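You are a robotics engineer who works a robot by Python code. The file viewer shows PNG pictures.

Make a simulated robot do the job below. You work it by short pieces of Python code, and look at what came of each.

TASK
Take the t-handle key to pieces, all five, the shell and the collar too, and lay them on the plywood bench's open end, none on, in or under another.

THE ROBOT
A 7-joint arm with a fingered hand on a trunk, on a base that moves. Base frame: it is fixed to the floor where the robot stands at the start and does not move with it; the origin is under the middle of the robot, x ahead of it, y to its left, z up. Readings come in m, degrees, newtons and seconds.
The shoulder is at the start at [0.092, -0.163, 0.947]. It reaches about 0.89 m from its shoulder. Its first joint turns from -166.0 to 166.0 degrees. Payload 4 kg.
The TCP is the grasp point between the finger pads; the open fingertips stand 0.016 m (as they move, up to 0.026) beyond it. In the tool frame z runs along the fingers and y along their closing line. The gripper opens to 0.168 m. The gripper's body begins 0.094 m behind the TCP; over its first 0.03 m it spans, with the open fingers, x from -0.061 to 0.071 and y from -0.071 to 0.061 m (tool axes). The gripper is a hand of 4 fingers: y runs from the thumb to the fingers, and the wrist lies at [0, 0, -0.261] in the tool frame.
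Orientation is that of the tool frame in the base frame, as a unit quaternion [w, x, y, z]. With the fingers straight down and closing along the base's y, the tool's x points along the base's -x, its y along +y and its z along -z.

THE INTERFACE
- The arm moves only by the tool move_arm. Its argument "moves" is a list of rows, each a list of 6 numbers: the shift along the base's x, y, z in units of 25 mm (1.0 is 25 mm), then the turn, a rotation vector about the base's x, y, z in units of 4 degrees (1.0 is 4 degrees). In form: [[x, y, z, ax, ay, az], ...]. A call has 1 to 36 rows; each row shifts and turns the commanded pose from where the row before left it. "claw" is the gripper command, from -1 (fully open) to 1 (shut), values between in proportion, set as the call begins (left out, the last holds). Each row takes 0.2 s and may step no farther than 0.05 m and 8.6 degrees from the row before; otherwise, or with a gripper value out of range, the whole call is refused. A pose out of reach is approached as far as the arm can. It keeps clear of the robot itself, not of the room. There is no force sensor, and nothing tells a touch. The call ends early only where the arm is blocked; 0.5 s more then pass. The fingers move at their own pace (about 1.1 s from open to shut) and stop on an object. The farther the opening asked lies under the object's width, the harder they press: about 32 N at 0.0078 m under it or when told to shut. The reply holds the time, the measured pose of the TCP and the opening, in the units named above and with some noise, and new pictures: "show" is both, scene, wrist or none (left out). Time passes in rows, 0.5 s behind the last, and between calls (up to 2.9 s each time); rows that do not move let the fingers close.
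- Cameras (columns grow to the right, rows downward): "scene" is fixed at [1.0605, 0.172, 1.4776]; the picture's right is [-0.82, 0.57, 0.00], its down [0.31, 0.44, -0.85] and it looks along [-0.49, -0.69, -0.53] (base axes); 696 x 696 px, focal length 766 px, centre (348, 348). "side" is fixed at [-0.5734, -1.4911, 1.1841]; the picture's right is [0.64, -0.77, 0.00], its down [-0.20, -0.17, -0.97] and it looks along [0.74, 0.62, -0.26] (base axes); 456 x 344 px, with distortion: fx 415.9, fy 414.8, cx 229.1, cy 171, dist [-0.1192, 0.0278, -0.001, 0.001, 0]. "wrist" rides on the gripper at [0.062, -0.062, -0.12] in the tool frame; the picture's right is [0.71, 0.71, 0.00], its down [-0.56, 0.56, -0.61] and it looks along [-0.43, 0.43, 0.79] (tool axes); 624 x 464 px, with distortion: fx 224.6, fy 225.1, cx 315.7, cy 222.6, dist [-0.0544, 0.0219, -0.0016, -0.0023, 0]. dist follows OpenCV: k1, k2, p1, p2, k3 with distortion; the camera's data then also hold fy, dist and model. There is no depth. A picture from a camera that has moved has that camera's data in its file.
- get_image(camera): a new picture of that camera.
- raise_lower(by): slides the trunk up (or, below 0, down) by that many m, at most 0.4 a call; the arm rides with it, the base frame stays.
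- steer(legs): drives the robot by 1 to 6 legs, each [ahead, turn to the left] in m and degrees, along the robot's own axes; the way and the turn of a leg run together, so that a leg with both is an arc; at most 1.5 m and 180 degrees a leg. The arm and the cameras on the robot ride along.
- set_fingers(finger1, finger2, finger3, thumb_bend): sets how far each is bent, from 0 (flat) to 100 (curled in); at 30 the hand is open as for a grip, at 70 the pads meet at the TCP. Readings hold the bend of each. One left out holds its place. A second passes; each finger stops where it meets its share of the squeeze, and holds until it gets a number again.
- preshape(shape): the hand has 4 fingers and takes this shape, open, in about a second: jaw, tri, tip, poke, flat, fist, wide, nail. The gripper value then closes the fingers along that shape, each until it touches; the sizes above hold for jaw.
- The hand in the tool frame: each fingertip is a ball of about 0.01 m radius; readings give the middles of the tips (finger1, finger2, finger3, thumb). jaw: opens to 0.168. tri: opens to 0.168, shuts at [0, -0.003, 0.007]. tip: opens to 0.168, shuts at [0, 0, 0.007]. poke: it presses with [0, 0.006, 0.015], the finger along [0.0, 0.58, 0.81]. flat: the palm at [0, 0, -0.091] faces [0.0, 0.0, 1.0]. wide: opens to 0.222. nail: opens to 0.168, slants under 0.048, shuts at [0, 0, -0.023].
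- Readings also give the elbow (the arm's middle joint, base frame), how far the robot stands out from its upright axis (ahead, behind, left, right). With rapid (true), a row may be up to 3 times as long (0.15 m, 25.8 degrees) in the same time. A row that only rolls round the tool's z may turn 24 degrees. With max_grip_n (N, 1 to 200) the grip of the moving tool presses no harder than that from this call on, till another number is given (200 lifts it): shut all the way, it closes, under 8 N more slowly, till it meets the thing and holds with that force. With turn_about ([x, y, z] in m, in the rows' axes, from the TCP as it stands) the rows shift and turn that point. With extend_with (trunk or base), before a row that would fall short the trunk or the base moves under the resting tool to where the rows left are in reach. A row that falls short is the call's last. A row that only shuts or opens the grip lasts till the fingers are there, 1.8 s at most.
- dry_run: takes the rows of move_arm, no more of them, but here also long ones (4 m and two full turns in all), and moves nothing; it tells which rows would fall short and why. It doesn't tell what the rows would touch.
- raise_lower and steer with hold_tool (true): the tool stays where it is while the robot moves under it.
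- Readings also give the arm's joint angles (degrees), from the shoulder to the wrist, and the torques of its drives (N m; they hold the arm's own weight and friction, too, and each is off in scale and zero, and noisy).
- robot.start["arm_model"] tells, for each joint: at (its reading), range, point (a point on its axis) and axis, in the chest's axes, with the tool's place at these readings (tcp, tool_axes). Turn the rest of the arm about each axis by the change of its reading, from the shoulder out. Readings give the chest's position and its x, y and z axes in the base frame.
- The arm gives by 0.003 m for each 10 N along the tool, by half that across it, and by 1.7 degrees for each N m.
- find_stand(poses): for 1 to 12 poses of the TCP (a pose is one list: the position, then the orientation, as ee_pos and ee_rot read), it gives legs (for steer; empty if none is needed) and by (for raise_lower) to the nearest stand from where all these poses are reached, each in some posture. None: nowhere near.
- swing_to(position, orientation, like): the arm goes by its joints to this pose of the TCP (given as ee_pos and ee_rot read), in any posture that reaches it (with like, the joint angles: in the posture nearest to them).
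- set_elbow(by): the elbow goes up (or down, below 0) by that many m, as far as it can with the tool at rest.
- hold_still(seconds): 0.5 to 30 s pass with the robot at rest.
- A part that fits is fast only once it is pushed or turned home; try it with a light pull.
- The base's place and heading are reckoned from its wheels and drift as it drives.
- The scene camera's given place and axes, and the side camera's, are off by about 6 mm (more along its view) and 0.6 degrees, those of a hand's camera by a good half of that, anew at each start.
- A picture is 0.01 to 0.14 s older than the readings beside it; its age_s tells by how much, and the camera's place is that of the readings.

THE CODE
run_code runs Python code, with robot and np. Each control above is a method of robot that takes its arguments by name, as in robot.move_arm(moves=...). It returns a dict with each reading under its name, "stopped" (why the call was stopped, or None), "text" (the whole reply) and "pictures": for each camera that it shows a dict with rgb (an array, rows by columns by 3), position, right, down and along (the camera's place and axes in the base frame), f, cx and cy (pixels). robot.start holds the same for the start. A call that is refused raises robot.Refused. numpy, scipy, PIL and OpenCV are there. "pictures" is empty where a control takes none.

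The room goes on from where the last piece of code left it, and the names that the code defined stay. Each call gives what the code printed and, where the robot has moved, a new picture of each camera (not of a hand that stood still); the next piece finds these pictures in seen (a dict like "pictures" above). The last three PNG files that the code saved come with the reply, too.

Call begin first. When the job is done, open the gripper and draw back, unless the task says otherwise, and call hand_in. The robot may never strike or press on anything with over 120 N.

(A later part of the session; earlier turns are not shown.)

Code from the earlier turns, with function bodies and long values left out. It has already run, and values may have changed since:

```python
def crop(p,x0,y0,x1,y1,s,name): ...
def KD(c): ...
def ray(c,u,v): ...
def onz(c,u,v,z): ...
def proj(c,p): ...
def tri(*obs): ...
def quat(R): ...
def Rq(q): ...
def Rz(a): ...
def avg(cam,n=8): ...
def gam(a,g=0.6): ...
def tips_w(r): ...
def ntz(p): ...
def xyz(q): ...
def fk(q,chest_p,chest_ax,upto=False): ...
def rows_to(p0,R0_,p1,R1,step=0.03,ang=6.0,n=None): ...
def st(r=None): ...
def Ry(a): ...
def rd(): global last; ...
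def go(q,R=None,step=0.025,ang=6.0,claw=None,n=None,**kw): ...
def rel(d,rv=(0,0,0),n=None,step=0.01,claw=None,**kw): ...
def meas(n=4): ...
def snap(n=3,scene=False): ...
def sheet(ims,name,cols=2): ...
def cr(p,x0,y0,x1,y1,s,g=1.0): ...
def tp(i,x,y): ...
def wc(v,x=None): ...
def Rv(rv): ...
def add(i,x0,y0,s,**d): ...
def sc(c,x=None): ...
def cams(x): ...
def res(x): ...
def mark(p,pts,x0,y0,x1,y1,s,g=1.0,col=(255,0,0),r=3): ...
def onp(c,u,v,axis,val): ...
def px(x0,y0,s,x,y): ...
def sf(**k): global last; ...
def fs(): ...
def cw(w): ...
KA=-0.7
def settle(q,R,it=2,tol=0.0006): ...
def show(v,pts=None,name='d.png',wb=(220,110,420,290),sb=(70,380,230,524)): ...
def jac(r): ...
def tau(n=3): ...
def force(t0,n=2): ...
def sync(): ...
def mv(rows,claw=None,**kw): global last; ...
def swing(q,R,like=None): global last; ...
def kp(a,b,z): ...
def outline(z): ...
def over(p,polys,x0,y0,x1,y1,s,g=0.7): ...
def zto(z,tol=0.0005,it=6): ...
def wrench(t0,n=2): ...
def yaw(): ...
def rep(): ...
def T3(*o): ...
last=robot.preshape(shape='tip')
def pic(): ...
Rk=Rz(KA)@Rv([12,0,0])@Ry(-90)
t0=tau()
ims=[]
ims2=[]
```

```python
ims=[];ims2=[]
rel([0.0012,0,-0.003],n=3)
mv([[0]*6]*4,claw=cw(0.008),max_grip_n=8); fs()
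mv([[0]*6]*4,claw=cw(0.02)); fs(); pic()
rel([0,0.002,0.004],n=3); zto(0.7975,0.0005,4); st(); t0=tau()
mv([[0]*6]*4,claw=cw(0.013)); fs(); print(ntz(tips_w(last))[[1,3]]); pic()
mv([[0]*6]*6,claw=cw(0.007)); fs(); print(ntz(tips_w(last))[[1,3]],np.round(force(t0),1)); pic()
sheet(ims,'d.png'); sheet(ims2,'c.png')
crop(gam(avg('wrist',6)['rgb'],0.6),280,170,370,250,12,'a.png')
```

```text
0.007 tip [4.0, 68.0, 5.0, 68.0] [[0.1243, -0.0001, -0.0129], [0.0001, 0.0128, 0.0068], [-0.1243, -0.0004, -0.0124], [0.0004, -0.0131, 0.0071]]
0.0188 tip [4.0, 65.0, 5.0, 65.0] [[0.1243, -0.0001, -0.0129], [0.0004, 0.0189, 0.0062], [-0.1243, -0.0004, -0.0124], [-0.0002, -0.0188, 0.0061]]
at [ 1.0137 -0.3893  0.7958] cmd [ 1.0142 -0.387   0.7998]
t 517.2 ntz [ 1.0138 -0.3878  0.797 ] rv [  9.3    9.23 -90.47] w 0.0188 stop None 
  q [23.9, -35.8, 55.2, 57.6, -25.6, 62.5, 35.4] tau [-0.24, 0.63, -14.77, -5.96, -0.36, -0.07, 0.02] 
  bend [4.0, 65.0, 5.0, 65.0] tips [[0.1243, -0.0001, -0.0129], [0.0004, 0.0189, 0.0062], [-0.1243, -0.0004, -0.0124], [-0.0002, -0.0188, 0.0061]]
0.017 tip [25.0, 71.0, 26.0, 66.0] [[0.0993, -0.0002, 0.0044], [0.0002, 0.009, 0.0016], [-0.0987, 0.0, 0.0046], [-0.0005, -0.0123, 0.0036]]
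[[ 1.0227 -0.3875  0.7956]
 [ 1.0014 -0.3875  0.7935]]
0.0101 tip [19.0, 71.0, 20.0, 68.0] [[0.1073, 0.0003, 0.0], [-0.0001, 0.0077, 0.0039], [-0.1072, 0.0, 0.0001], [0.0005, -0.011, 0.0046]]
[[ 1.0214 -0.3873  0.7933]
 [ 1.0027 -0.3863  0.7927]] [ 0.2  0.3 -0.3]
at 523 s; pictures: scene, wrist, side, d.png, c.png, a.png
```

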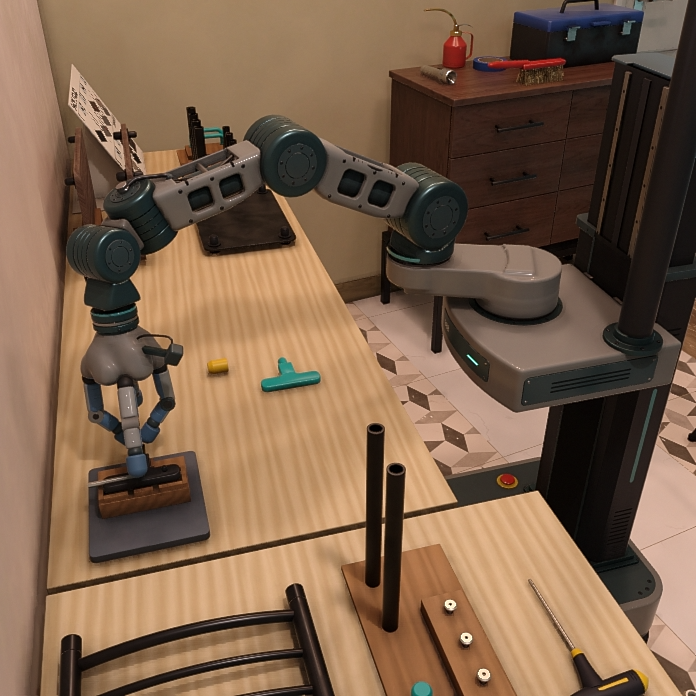

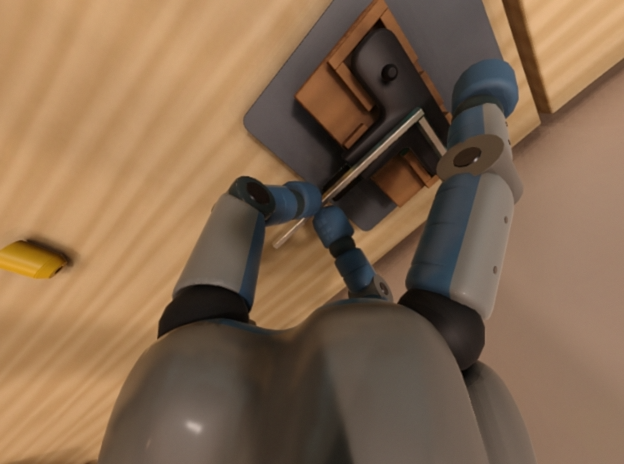

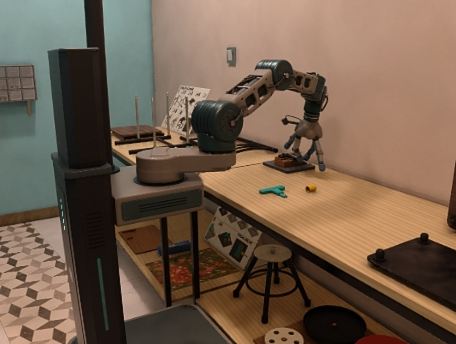

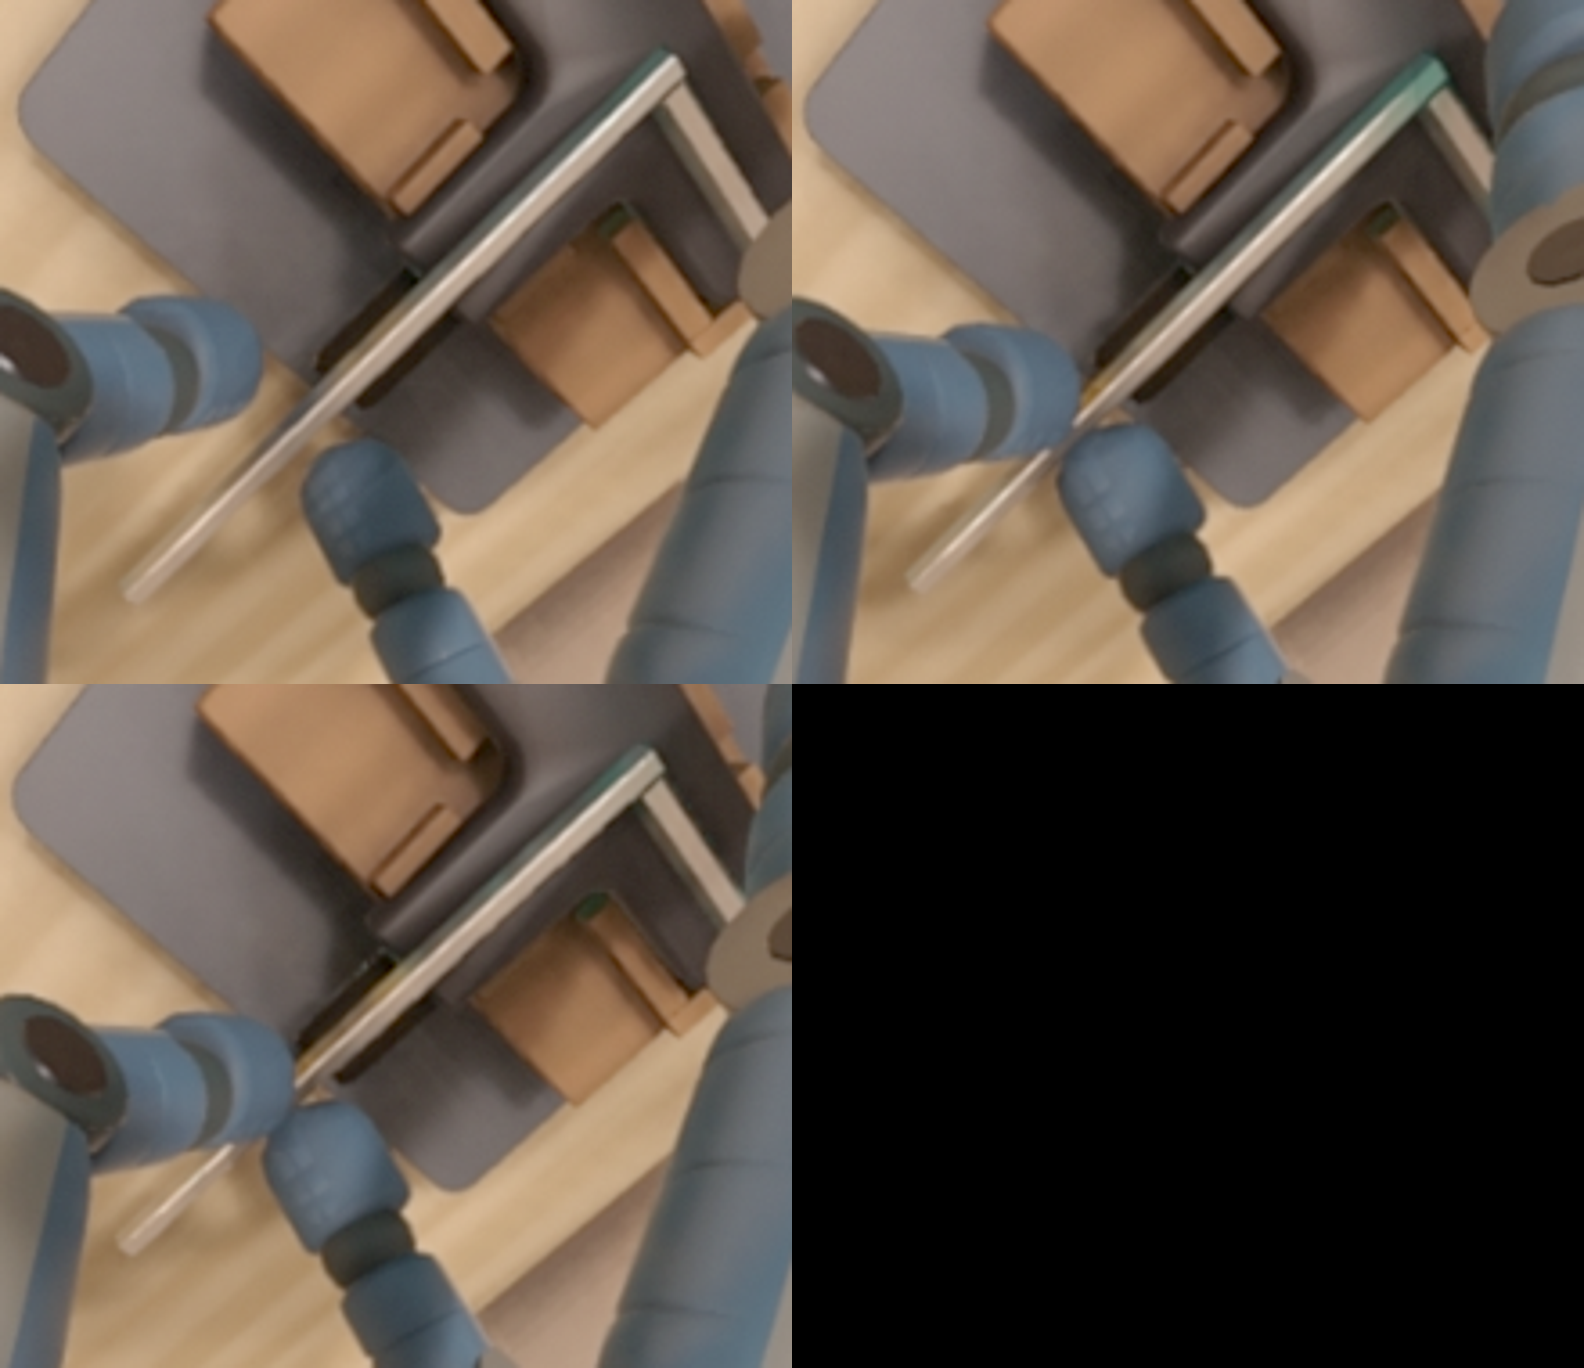

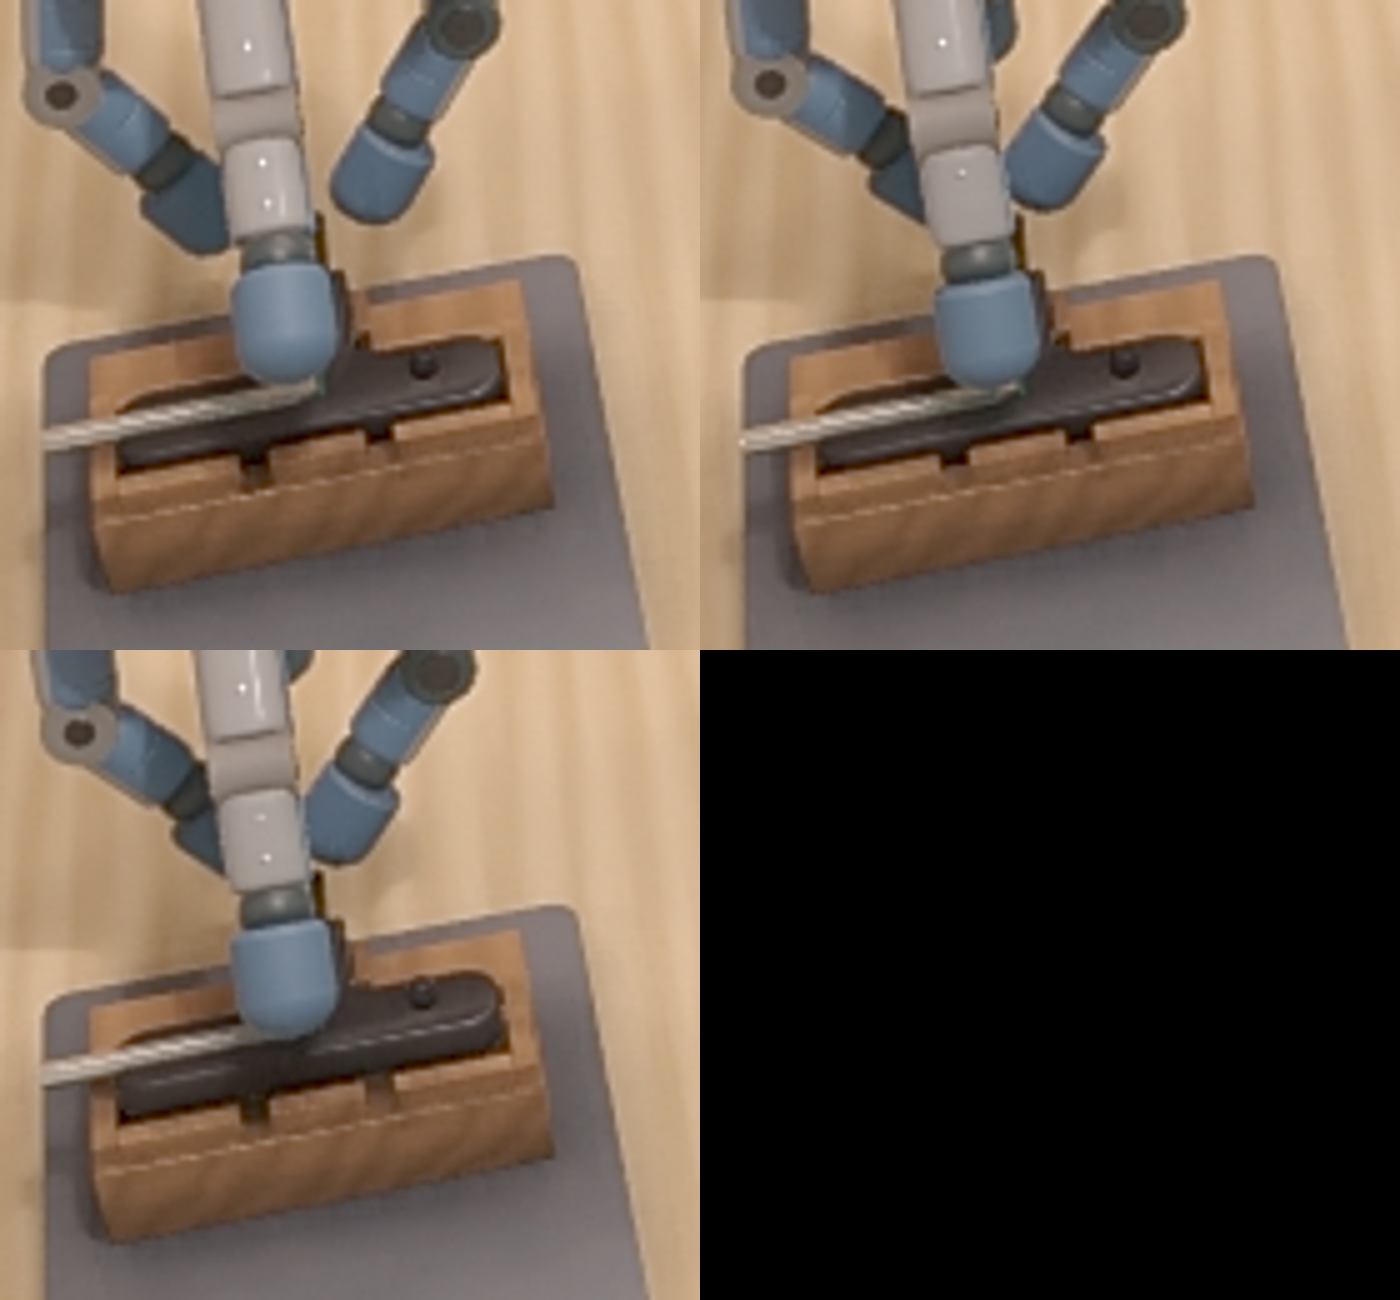

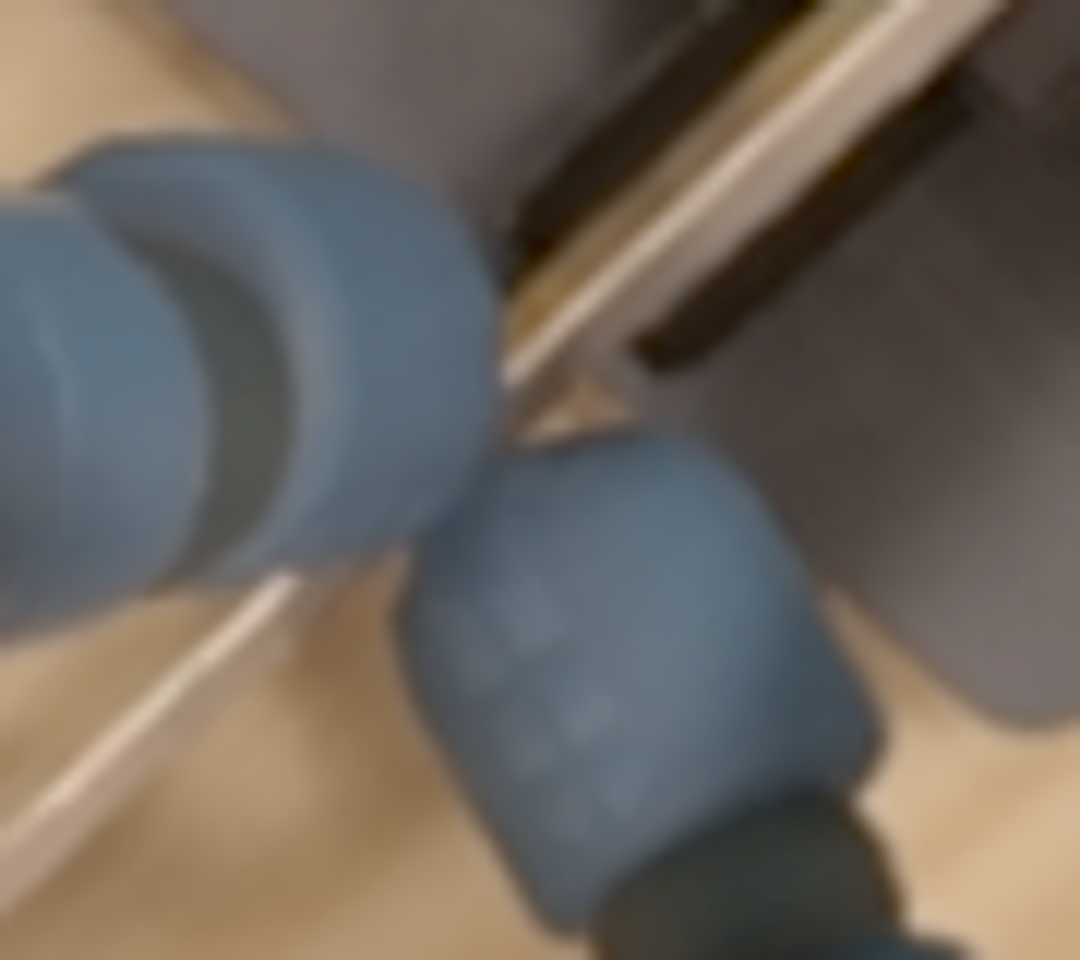

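```python
ims=[];ims2=[]
for d in [0.003,0.003,0.003,0.004]:
    rel([0,0,d],n=3); F=force(t0); print(ntz(last['ee_pos']),np.round(F,1)); fs(); pic()
sheet(ims,'d.png'); sheet(ims2,'c.png')
crop(gam(avg('wrist',6)['rgb'],0.6),280,170,370,250,12,'a.png')
```

```text
[ 1.0136 -0.3884  0.8004] [ 0.1 -0.  -0.1]
0.0088 tip [18.0, 71.0, 19.0, 68.0] [[0.109, 0.0, -0.0009], [-0.0001, 0.0077, 0.0039], [-0.1084, 0.0003, -0.0007], [0.0007, -0.0098, 0.0033]]
[ 1.0136 -0.3875  0.804 ] [ 0.2  0.1 -0.5]
0.0072 tip [6.0, 69.0, 5.0, 68.0] [[0.1233, -0.0009, -0.0114], [-0.0004, 0.013, 0.007], [-0.1222, 0.0004, -0.0118], [-0.0004, -0.0138, 0.0066]]
[ 1.0125 -0.3876  0.8072] [-0.   0.1 -0. ]
0.0067 tip [5.0, 68.0, 5.0, 69.0] [[0.1238, 0.0003, -0.0135], [-0.0004, 0.013, 0.007], [-0.1245, 0.0001, -0.0115], [-0.0004, -0.0138, 0.0066]]
[ 1.0141 -0.389   0.8102] [ 0.   0.  -0.1]
0.0067 tip [5.0, 68.0, 5.0, 69.0] [[0.1238, 0.0003, -0.0135], [-0.0004, 0.013, 0.007], [-0.1245, 0.0001, -0.0115], [-0.0004, -0.0138, 0.0066]]
at 532 s; pictures: scene, wrist, side, d.png, c.png, a.png
```

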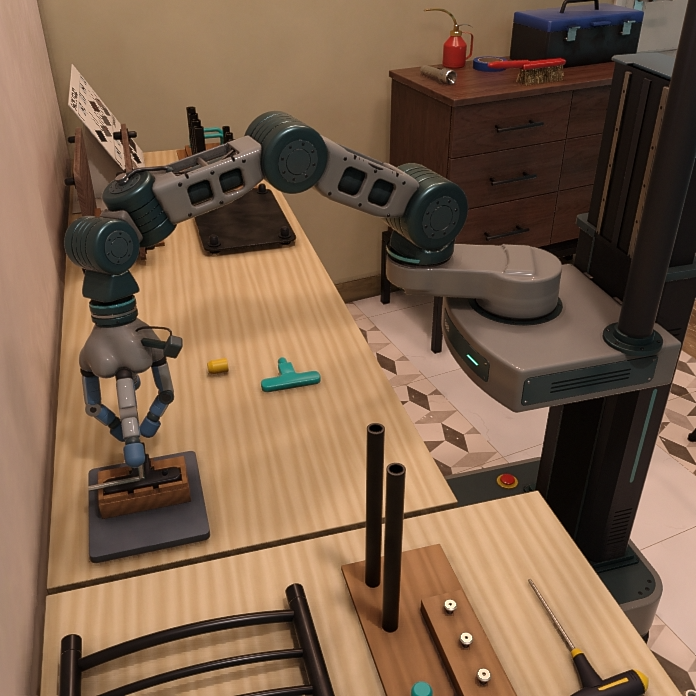

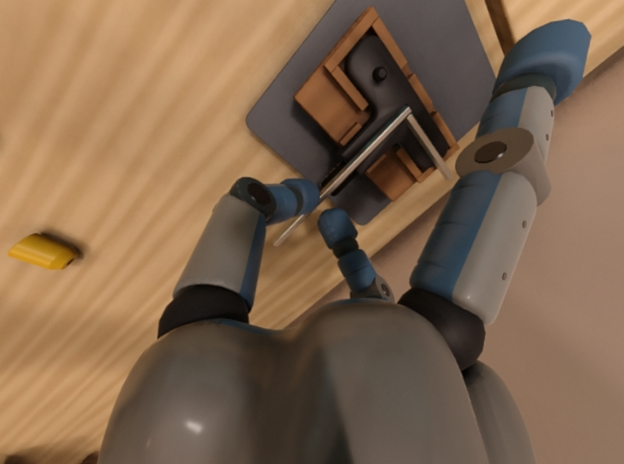

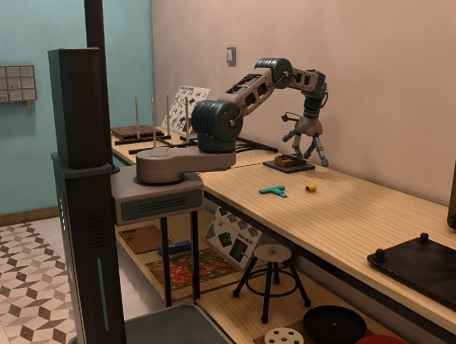

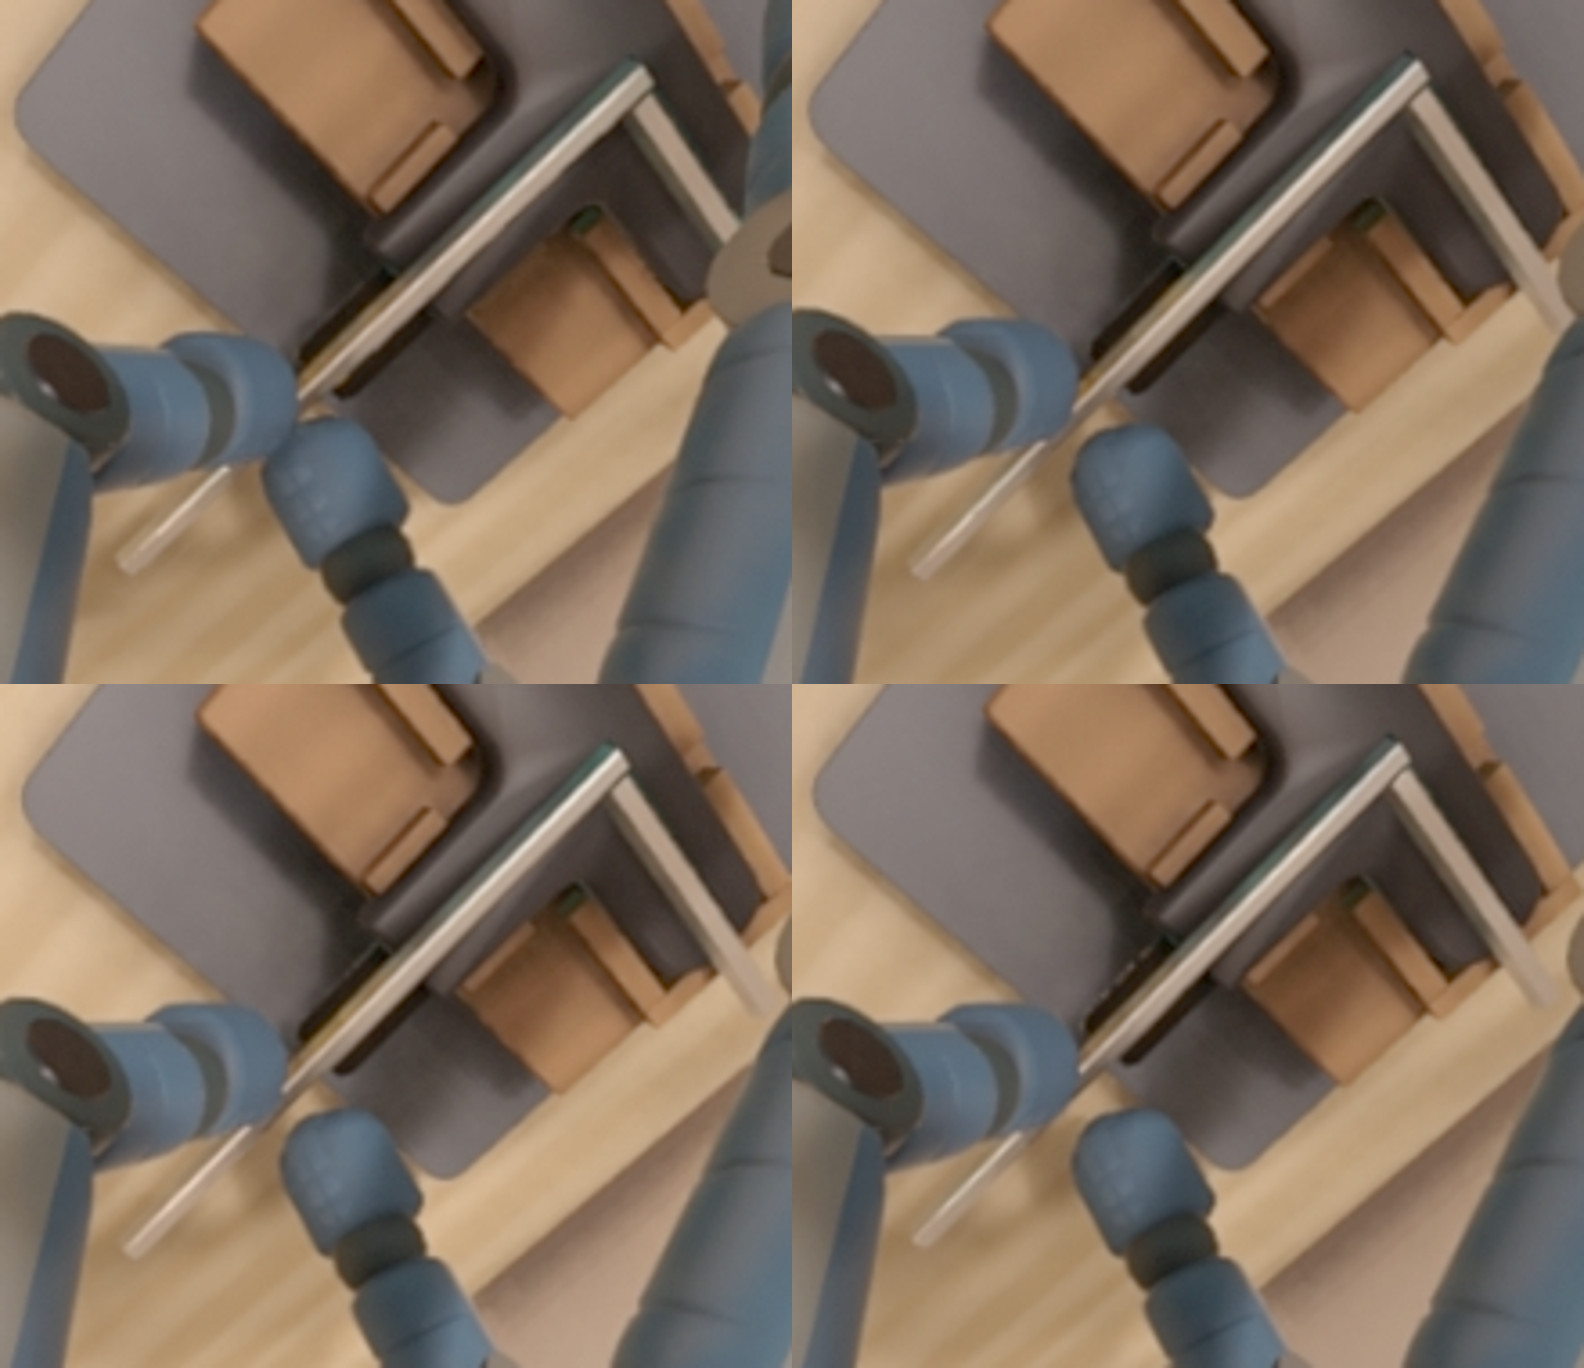

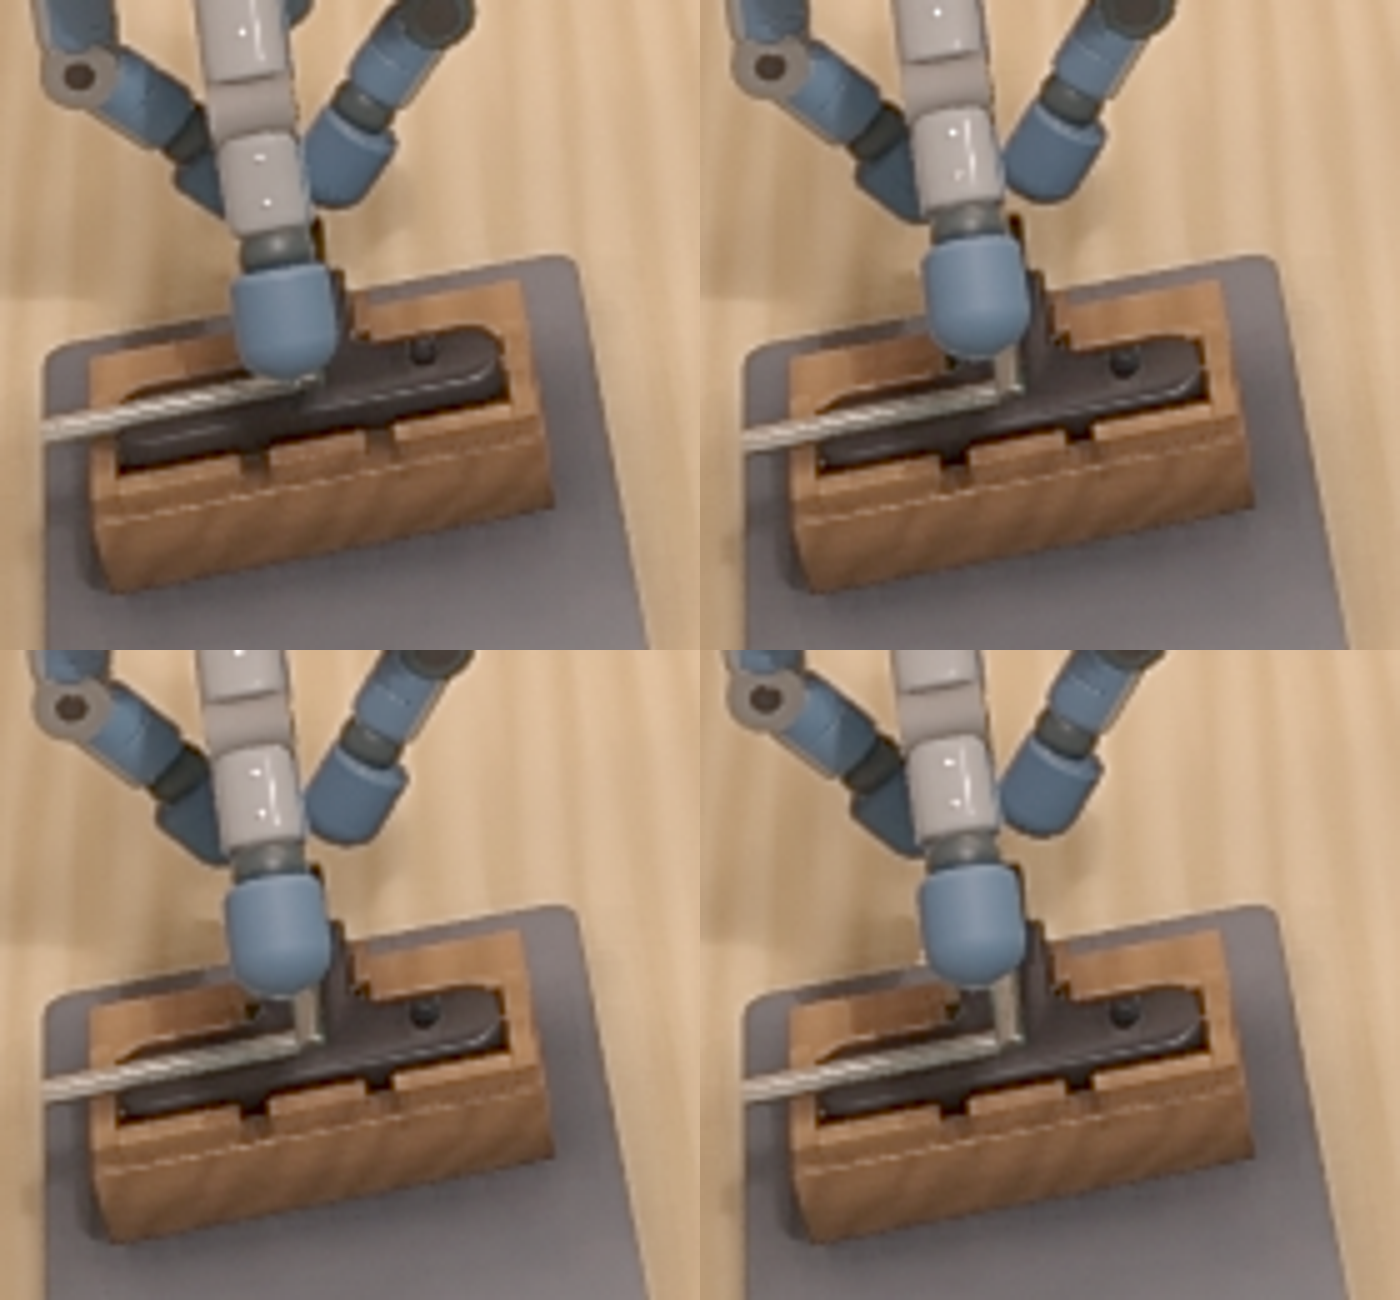

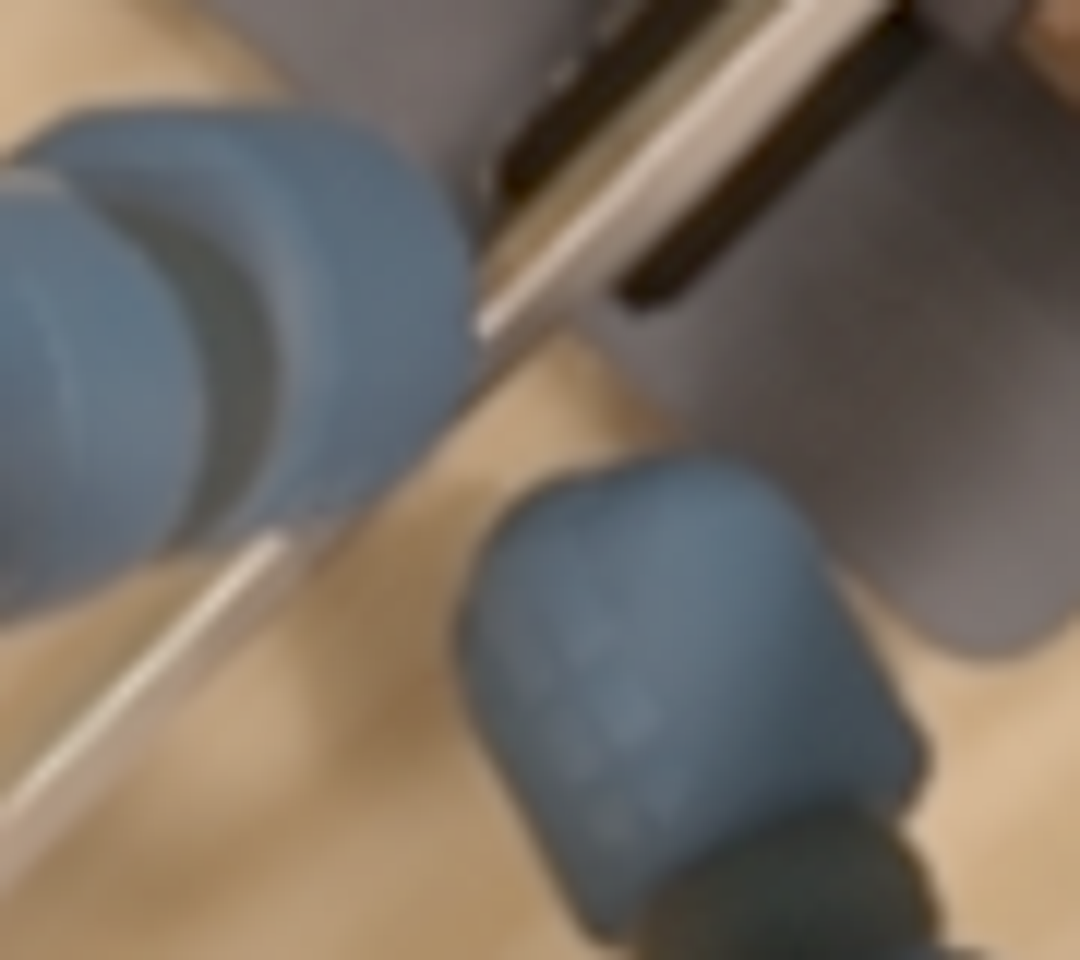

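```python
ims=[];ims2=[]
sf(finger1=2,finger3=2,finger2=64,thumb_bend=64); fs()
go([1.0135,-0.388,0.7985],Rk,step=0.004); zto(0.7968,0.0005,4); st(); t0=tau()
sf(finger2=67,thumb_bend=67); fs(); print(ntz(tips_w(last))[[1,3]]); pic()
sf(finger2=69,thumb_bend=69); fs(); print(ntz(tips_w(last))[[1,3]],np.round(force(t0),1)); pic()
sf(finger2=71,thumb_bend=71); fs(); print(ntz(tips_w(last))[[1,3]],np.round(force(t0),1)); fs(); pic()
sheet(ims,'d.png'); sheet(ims2,'c.png')
crop(gam(avg('wrist',6)['rgb'],0.6),280,170,370,250,12,'a.png')
```

```text
0.1148 fingers [0.0, 66.0, 0.0, 64.0] [[0.1266, 0.0002, -0.0148], [0.0005, 0.0184, 0.0057], [-0.1287, 0.0, -0.0167], [-0.0001, -0.0219, 0.0069]]
at [ 1.0131 -0.3882  0.7965] cmd [ 1.0135 -0.388   0.7985]
t 535.0 ntz [ 1.0131 -0.3882  0.7965] rv [  9.31   9.24 -90.63] w 0.1149 stop None 
  q [24.0, -35.9, 54.9, 58.3, -25.3, 62.1, 35.0] tau [-0.15, 0.25, -14.73, -5.9, -0.33, -0.25, 0.04] 
  bend [0.0, 64.0, 0.0, 64.0] tips [[0.1266, 0.0002, -0.0148], [-0.0002, 0.0223, 0.0052], [-0.1306, -0.0001, -0.0192], [-0.0001, -0.0219, 0.0069]]
0.1142 fingers [0.0, 67.0, 0.0, 67.0] [[0.1266, 0.0002, -0.0148], [0.0001, 0.0168, 0.0056], [-0.1306, -0.0001, -0.0192], [0.0, -0.0157, 0.0068]]
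[[ 1.0299 -0.3873  0.791 ]
 [ 0.9974 -0.3866  0.7899]]
0.1136 fingers [0.0, 68.0, 0.0, 69.0] [[0.1266, 0.0002, -0.0148], [0.0002, 0.0127, 0.0072], [-0.1306, -0.0001, -0.0192], [0.0005, -0.0118, 0.0069]]
[[ 1.0258 -0.3868  0.7895]
 [ 1.0013 -0.3861  0.7899]] [0.1 0.2 0.1]
0.1133 fingers [0.0, 71.0, 0.0, 69.0] [[0.1266, 0.0002, -0.0148], [0.0004, 0.0066, 0.0058], [-0.1306, -0.0001, -0.0192], [0.0, -0.0079, 0.005]]
[[ 1.0198 -0.3867  0.7909]
 [ 1.0053 -0.387   0.7916]] [0.2 0.1 0.1]
0.113 fingers [0.0, 71.0, 0.0, 71.0] [[0.1266, 0.0002, -0.0148], [-0.0005, 0.0082, 0.0044], [-0.1306, -0.0001, -0.0192], [0.0, -0.0072, 0.0057]]
at 542 s; pictures: scene, wrist, side, d.png, c.png, a.png
```

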